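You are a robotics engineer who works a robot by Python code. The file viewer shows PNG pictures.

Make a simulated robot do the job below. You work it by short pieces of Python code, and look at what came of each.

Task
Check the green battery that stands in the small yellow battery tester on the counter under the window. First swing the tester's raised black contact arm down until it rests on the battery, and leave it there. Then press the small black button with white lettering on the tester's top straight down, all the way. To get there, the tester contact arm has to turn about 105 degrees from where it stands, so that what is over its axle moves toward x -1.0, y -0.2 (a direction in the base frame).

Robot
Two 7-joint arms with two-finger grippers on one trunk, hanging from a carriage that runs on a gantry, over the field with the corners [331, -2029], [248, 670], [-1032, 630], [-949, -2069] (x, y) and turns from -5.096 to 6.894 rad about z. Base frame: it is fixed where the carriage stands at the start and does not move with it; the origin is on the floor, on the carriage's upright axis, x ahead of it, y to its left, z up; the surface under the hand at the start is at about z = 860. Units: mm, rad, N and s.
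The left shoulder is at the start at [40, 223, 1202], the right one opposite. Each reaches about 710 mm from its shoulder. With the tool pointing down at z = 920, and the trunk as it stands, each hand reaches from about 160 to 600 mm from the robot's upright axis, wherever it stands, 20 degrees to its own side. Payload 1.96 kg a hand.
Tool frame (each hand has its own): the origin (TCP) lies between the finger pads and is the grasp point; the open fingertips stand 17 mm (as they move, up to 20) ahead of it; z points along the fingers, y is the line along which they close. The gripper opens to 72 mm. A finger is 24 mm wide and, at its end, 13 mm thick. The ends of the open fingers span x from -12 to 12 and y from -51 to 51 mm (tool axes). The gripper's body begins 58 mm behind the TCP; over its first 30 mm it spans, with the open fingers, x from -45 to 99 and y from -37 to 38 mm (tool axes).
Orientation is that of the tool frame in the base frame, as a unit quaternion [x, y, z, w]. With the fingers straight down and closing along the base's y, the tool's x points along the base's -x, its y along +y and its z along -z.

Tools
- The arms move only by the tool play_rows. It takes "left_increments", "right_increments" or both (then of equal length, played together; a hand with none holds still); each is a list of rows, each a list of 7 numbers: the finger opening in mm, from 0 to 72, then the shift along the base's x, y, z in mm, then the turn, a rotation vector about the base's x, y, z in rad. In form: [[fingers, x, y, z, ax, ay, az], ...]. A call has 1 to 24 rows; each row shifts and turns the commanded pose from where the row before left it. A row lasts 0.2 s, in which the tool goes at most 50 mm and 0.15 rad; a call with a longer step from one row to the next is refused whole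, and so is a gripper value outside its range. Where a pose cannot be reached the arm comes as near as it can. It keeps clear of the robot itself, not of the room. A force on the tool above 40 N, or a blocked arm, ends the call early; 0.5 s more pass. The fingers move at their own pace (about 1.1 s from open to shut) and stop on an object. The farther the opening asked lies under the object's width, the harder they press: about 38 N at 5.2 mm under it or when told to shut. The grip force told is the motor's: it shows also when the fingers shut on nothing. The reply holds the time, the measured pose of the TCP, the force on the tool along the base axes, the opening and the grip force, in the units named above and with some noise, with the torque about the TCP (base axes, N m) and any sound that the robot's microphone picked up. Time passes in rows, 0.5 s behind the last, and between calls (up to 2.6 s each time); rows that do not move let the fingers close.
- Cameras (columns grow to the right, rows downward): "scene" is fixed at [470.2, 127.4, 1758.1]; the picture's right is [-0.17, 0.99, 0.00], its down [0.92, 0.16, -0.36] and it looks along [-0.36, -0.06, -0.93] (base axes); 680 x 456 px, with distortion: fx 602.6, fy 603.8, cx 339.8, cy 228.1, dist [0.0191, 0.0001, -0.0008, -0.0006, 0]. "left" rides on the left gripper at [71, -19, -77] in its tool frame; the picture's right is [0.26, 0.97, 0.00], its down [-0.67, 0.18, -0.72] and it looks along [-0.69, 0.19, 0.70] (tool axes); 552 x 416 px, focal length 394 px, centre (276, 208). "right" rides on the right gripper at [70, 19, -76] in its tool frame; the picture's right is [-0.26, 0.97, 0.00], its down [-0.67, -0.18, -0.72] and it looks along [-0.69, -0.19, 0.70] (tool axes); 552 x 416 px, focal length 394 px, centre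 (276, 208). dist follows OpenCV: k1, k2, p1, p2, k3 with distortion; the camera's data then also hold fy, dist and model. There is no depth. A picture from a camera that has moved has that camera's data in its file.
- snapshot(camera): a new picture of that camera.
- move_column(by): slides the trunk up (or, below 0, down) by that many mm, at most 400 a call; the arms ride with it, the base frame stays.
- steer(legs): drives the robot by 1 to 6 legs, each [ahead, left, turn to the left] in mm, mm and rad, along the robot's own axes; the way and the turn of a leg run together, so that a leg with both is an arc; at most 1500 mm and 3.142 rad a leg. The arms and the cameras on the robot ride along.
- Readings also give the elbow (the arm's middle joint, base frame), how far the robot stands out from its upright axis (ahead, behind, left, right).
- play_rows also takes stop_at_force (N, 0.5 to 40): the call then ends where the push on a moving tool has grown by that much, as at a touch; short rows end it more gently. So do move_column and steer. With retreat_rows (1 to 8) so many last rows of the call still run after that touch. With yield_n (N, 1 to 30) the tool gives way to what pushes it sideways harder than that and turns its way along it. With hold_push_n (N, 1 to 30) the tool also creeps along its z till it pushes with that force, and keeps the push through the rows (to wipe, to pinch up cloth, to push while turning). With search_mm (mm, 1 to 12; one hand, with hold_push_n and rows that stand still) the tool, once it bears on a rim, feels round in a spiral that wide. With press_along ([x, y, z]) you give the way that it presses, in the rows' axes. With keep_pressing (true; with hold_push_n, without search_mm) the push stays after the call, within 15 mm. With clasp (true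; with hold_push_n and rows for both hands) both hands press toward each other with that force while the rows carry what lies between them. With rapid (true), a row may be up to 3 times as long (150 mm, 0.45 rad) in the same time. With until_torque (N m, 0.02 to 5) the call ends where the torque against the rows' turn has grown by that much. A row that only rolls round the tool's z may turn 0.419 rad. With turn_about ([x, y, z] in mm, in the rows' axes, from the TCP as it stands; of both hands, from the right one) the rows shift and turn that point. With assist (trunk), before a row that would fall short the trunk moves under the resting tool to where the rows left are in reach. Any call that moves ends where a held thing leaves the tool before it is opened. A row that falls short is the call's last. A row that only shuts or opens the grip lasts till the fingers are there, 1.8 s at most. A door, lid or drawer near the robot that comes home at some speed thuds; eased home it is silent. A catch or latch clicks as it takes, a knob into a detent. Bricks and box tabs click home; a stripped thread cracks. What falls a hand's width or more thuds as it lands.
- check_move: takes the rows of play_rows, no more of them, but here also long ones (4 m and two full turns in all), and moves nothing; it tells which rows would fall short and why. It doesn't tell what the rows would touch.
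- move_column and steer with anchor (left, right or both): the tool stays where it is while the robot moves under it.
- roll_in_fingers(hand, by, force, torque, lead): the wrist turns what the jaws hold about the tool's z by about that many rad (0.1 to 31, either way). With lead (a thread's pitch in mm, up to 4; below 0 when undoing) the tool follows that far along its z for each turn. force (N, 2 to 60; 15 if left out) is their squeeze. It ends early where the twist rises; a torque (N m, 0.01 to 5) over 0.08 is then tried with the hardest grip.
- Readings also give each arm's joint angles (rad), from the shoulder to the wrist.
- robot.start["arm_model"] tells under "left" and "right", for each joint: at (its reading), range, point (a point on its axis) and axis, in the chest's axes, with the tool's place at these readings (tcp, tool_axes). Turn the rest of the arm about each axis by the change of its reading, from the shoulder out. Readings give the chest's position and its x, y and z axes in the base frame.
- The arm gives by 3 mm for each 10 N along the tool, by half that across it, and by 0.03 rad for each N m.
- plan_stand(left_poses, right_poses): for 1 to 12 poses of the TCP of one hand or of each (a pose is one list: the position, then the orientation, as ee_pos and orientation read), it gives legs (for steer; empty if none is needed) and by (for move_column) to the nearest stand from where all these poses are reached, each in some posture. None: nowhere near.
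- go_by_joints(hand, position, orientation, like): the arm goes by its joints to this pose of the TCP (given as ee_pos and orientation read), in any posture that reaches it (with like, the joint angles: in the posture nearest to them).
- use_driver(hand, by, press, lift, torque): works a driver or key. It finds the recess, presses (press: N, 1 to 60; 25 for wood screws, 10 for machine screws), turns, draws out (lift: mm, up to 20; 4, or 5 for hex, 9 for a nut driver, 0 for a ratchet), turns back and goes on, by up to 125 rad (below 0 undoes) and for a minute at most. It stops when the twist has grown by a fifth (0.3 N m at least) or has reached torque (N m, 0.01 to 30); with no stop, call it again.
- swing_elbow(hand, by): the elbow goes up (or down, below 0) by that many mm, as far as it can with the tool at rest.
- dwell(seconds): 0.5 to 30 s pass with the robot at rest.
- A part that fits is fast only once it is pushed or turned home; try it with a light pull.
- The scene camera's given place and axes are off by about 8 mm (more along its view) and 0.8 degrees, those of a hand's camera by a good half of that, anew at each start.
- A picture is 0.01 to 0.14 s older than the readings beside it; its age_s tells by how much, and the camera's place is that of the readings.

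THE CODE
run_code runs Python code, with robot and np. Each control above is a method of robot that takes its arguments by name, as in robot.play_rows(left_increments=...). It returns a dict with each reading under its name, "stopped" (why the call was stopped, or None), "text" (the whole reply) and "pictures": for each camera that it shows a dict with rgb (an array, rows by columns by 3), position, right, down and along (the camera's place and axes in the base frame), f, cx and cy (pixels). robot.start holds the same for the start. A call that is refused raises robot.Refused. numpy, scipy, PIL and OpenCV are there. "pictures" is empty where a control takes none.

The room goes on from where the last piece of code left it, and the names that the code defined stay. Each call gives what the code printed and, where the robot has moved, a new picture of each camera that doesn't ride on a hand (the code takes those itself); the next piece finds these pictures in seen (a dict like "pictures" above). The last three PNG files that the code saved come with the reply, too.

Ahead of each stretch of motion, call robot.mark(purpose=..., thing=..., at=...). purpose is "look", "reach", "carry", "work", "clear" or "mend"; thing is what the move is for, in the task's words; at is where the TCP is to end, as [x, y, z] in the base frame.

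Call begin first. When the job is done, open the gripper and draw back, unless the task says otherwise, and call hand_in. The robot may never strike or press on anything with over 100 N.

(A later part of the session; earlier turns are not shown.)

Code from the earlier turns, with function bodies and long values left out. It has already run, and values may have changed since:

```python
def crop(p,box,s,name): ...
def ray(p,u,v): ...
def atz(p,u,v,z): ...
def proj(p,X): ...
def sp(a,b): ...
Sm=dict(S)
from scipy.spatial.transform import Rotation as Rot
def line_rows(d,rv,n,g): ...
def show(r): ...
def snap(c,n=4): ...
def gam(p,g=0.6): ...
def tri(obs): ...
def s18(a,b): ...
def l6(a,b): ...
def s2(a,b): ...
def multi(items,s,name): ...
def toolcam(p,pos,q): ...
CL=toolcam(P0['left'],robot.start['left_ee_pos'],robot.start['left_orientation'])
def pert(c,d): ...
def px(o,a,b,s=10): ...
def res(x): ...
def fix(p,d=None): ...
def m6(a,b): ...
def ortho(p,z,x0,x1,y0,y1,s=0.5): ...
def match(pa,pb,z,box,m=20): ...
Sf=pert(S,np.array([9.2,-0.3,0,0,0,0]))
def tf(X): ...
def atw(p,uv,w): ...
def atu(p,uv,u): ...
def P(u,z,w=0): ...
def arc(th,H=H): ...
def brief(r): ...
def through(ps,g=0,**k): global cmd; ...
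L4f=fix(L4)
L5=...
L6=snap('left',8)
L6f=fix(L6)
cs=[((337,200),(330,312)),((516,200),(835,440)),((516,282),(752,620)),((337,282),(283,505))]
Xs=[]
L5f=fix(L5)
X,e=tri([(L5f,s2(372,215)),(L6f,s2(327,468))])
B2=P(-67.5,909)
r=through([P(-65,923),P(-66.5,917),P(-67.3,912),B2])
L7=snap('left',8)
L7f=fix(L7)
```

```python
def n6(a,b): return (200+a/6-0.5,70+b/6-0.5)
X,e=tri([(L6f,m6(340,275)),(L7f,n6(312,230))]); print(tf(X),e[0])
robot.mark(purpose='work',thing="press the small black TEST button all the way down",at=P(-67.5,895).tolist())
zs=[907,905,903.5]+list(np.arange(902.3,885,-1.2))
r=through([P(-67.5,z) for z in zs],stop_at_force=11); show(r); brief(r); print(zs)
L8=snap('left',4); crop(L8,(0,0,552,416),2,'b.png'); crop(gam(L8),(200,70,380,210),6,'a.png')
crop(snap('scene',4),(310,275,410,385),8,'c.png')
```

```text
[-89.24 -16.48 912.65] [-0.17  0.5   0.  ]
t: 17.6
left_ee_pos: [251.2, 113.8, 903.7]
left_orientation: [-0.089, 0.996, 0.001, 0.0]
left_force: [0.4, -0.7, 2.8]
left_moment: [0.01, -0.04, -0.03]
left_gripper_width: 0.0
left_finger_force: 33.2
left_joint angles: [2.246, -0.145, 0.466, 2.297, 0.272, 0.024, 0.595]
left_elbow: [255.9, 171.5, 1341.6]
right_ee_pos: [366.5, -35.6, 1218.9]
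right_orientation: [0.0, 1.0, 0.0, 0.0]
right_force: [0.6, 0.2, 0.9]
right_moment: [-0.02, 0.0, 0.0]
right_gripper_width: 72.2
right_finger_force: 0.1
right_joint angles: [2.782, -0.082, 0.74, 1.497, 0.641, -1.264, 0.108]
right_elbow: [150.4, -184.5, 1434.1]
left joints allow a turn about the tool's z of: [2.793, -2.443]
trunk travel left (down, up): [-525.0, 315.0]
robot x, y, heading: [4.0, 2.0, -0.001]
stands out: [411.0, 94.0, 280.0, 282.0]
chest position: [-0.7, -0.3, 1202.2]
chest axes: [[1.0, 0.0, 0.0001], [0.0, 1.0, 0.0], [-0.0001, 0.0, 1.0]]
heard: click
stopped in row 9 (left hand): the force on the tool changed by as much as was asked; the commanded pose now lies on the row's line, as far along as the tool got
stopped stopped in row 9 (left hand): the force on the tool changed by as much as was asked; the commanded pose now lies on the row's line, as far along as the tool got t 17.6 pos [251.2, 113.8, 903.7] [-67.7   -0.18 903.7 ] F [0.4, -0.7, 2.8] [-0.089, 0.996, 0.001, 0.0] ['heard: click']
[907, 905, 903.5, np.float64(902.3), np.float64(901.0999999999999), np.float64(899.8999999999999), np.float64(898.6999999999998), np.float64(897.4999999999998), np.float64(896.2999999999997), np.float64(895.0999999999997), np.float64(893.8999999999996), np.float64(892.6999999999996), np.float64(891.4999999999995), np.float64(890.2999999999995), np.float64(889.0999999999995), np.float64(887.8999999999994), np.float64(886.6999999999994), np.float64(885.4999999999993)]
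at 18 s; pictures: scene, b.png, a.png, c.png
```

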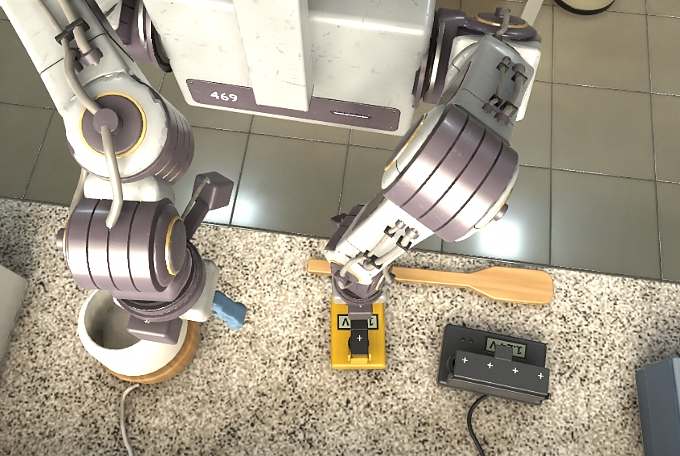

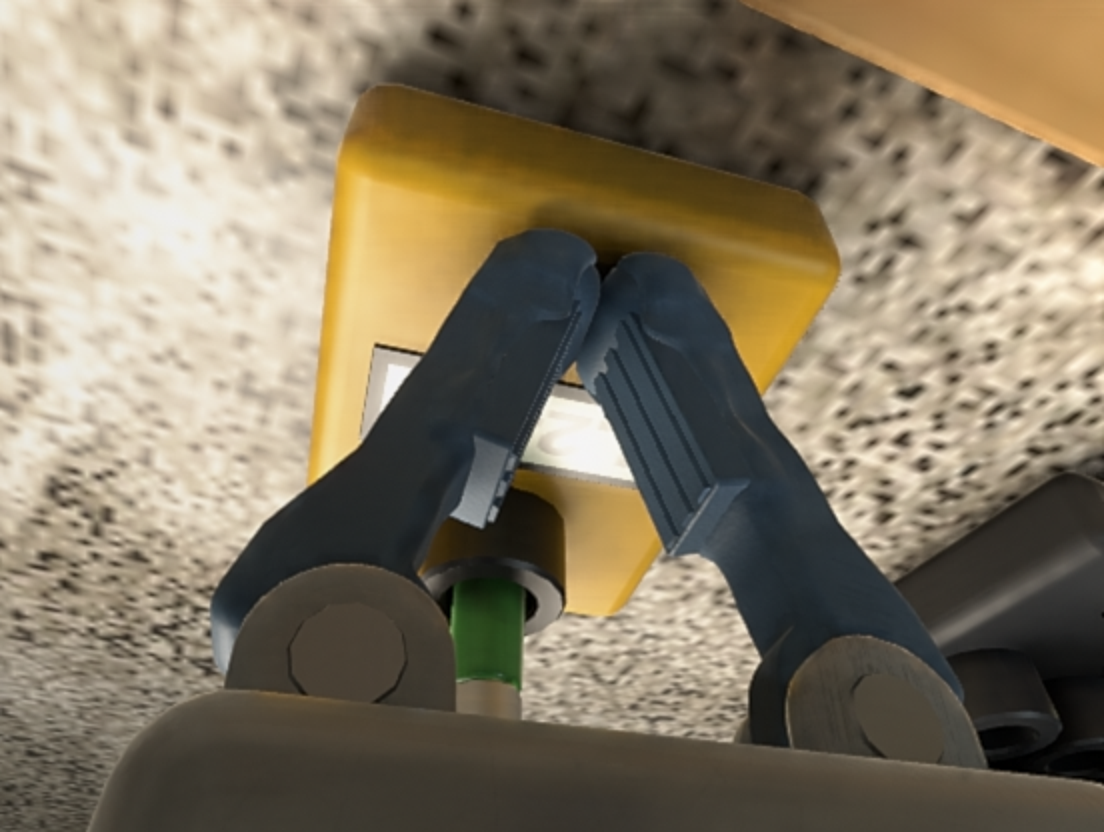

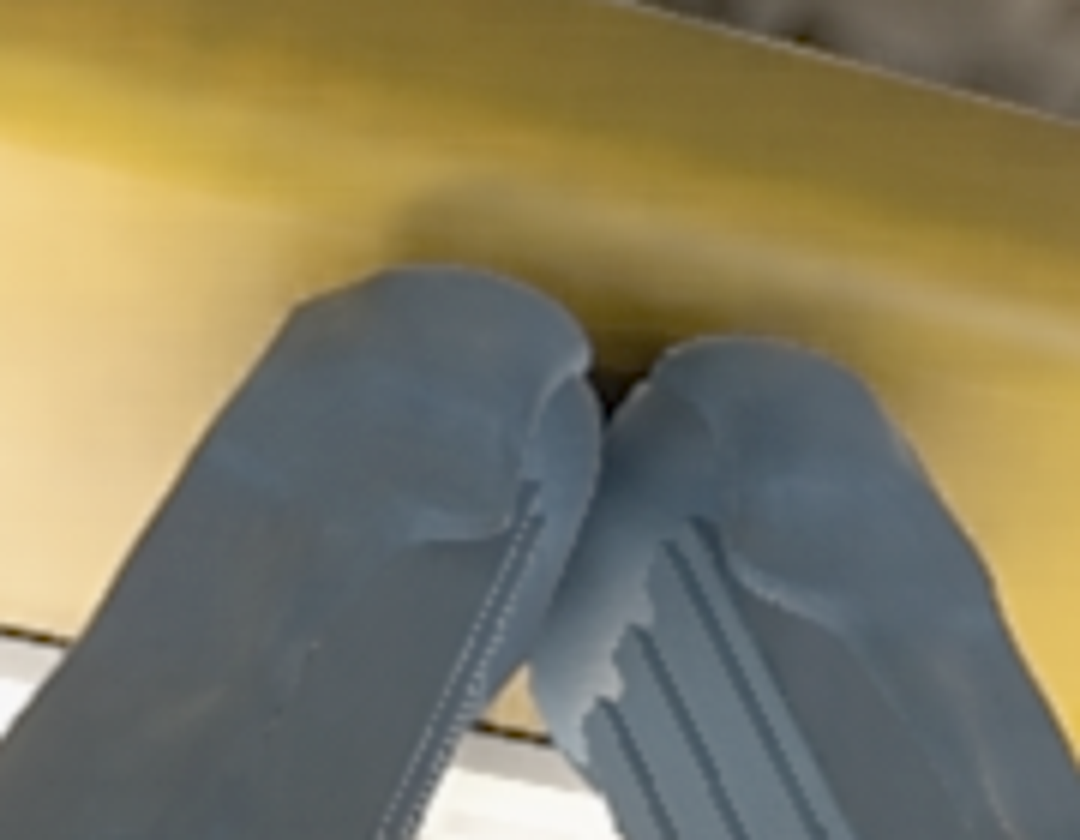

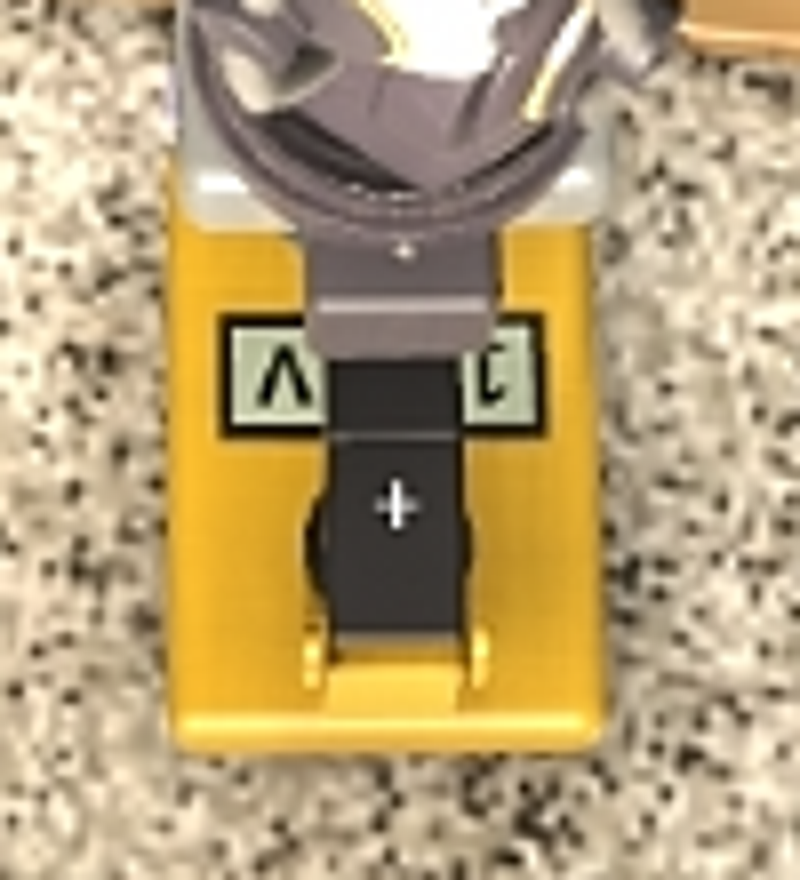

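```python
cmd=np.array(r['left_ee_pos'])
E=np.array([285,215,1070.])
ps=[cmd+[0,0,8],cmd+[0,0,26],cmd+[0,0,52],cmd+[1,3,82],cmd+[7,18,112],cmd+[16,44,138],cmd+[26,74,156],E-[2,7,2],E]
d=np.diff(np.array([cmd]+ps),axis=0)
rows=[[0 if i<2 else 72,*map(float,x),0,0,0] for i,x in enumerate(d)]
c=robot.check_move(left_increments=rows)['text']; print(c)
if 'every row' in c:
    robot.mark(purpose='clear',thing="the battery tester",at=E.tolist())
    r=robot.play_rows(left_increments=rows); show(r); cmd=E.copy()
    L9=snap('left',4); crop(gam(L9,0.8),(0,0,552,416),2,'b.png')
    S9=snap('scene',8); multi([(Sm,(315,280,400,380)),(S9,(315,280,400,380))],7,'a.png')
    multi([(Sm,(430,310,560,415)),(S9,(430,310,560,415))],5,'c.png')
```

```text
every row is in reach
t: 20.0
left_ee_pos: [285.7, 214.1, 1068.3]
left_orientation: [-0.09, 0.996, 0.0, 0.001]
left_force: [0.0, 0.5, 0.0]
left_moment: [0.0, 0.06, -0.02]
left_gripper_width: 71.9
left_finger_force: 0.1
left_joint angles: [2.937, 0.265, 0.243, 2.388, 0.361, -0.579, 0.169]
left_elbow: [117.0, 284.8, 1444.5]
right_ee_pos: [366.4, -35.7, 1218.9]
right_orientation: [0.0, 1.0, 0.0, 0.0]
right_force: [-0.1, -0.4, -1.1]
right_moment: [0.01, -0.02, -0.02]
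right_gripper_width: 72.2
right_finger_force: 0.0
right_joint angles: [2.782, -0.082, 0.74, 1.497, 0.641, -1.264, 0.108]
right_elbow: [150.4, -184.5, 1434.1]
left joints allow a turn about the tool's z of: [3.142, -2.793]
trunk travel left (down, up): [-525.0, 315.0]
robot x, y, heading: [4.0, 2.0, -0.001]
stands out: [411.0, 94.0, 344.0, 282.0]
chest position: [-0.8, -0.3, 1202.3]
chest axes: [[1.0, 0.0, 0.0], [0.0, 1.0, 0.0], [0.0, 0.0, 1.0]]
at 20 s; pictures: scene, b.png, a.png, c.png
```

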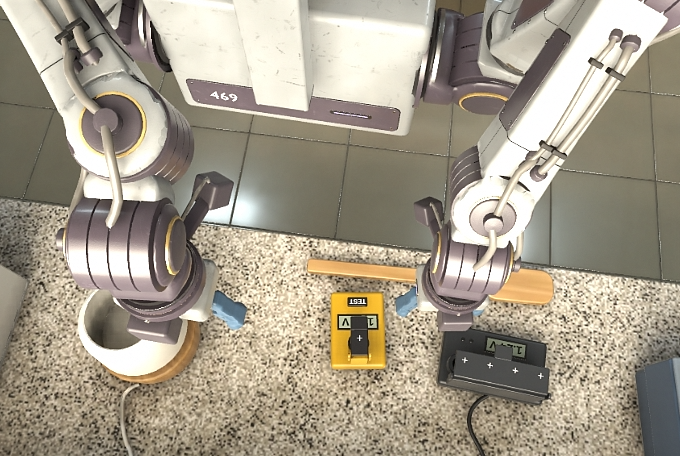

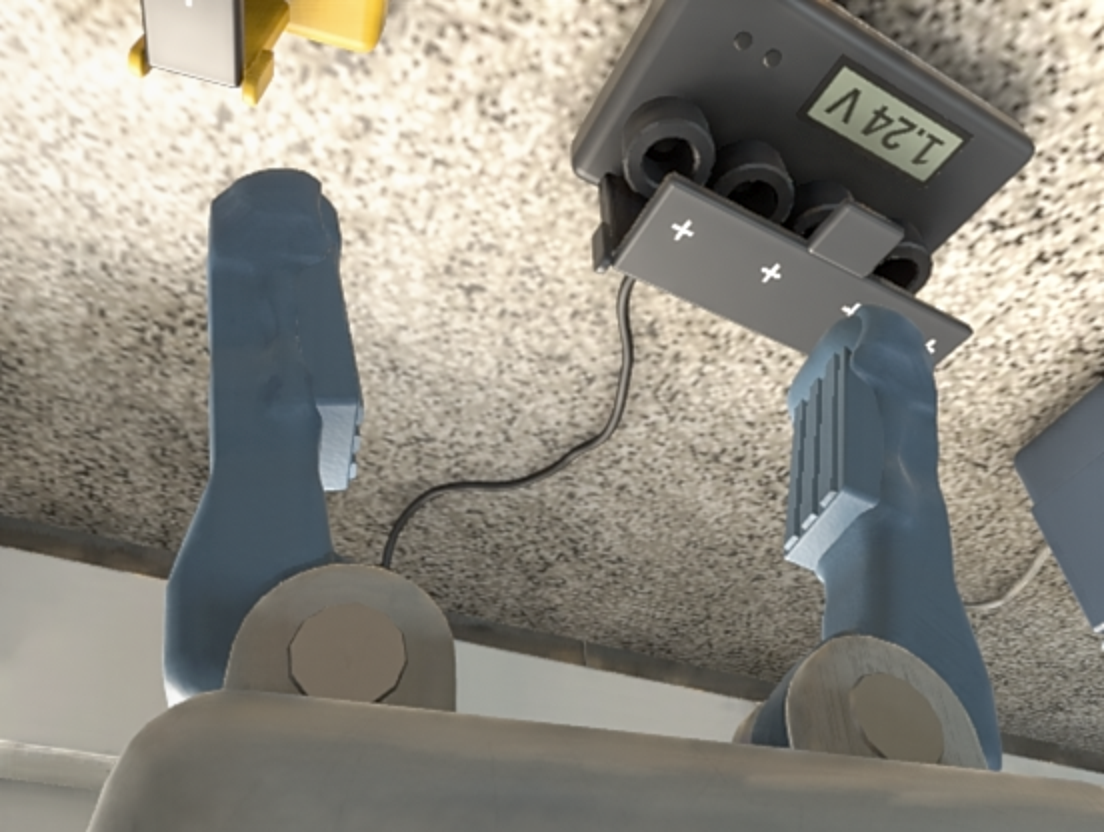

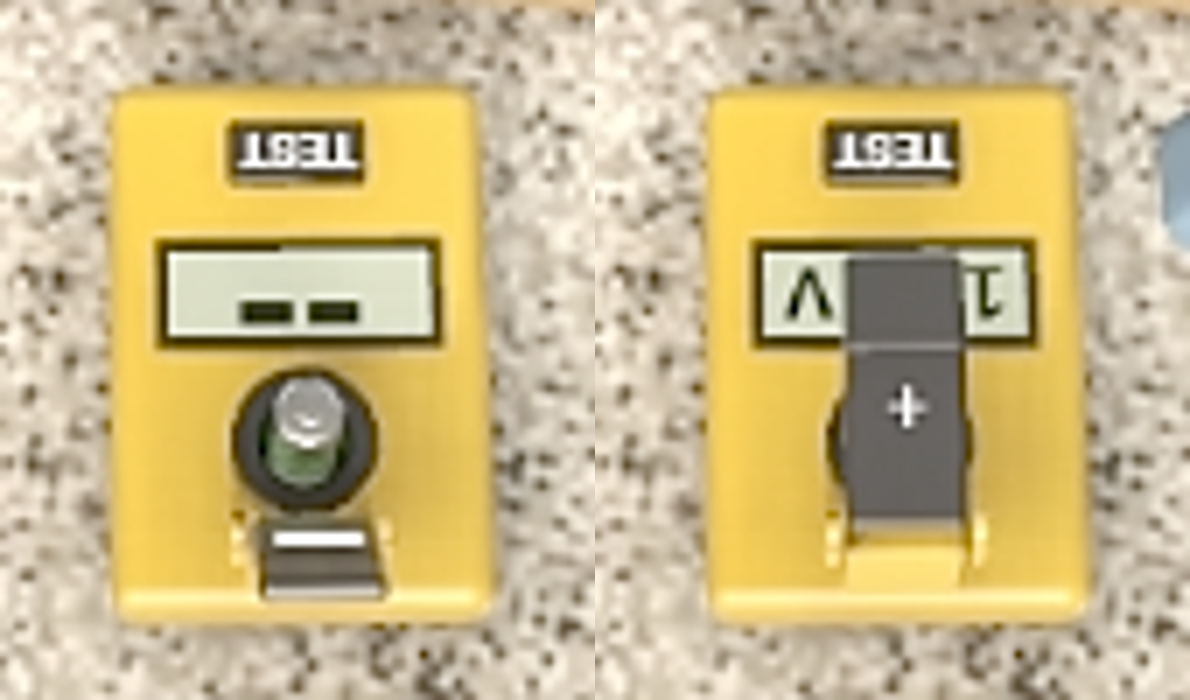

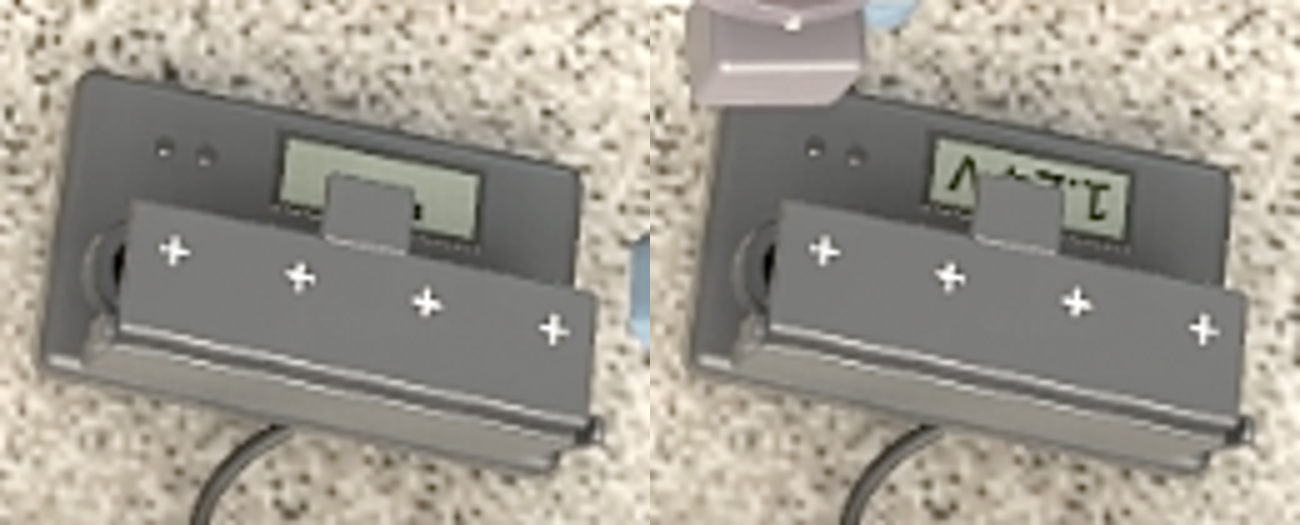

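Request:
hand_in()

```text
Handed in.
```

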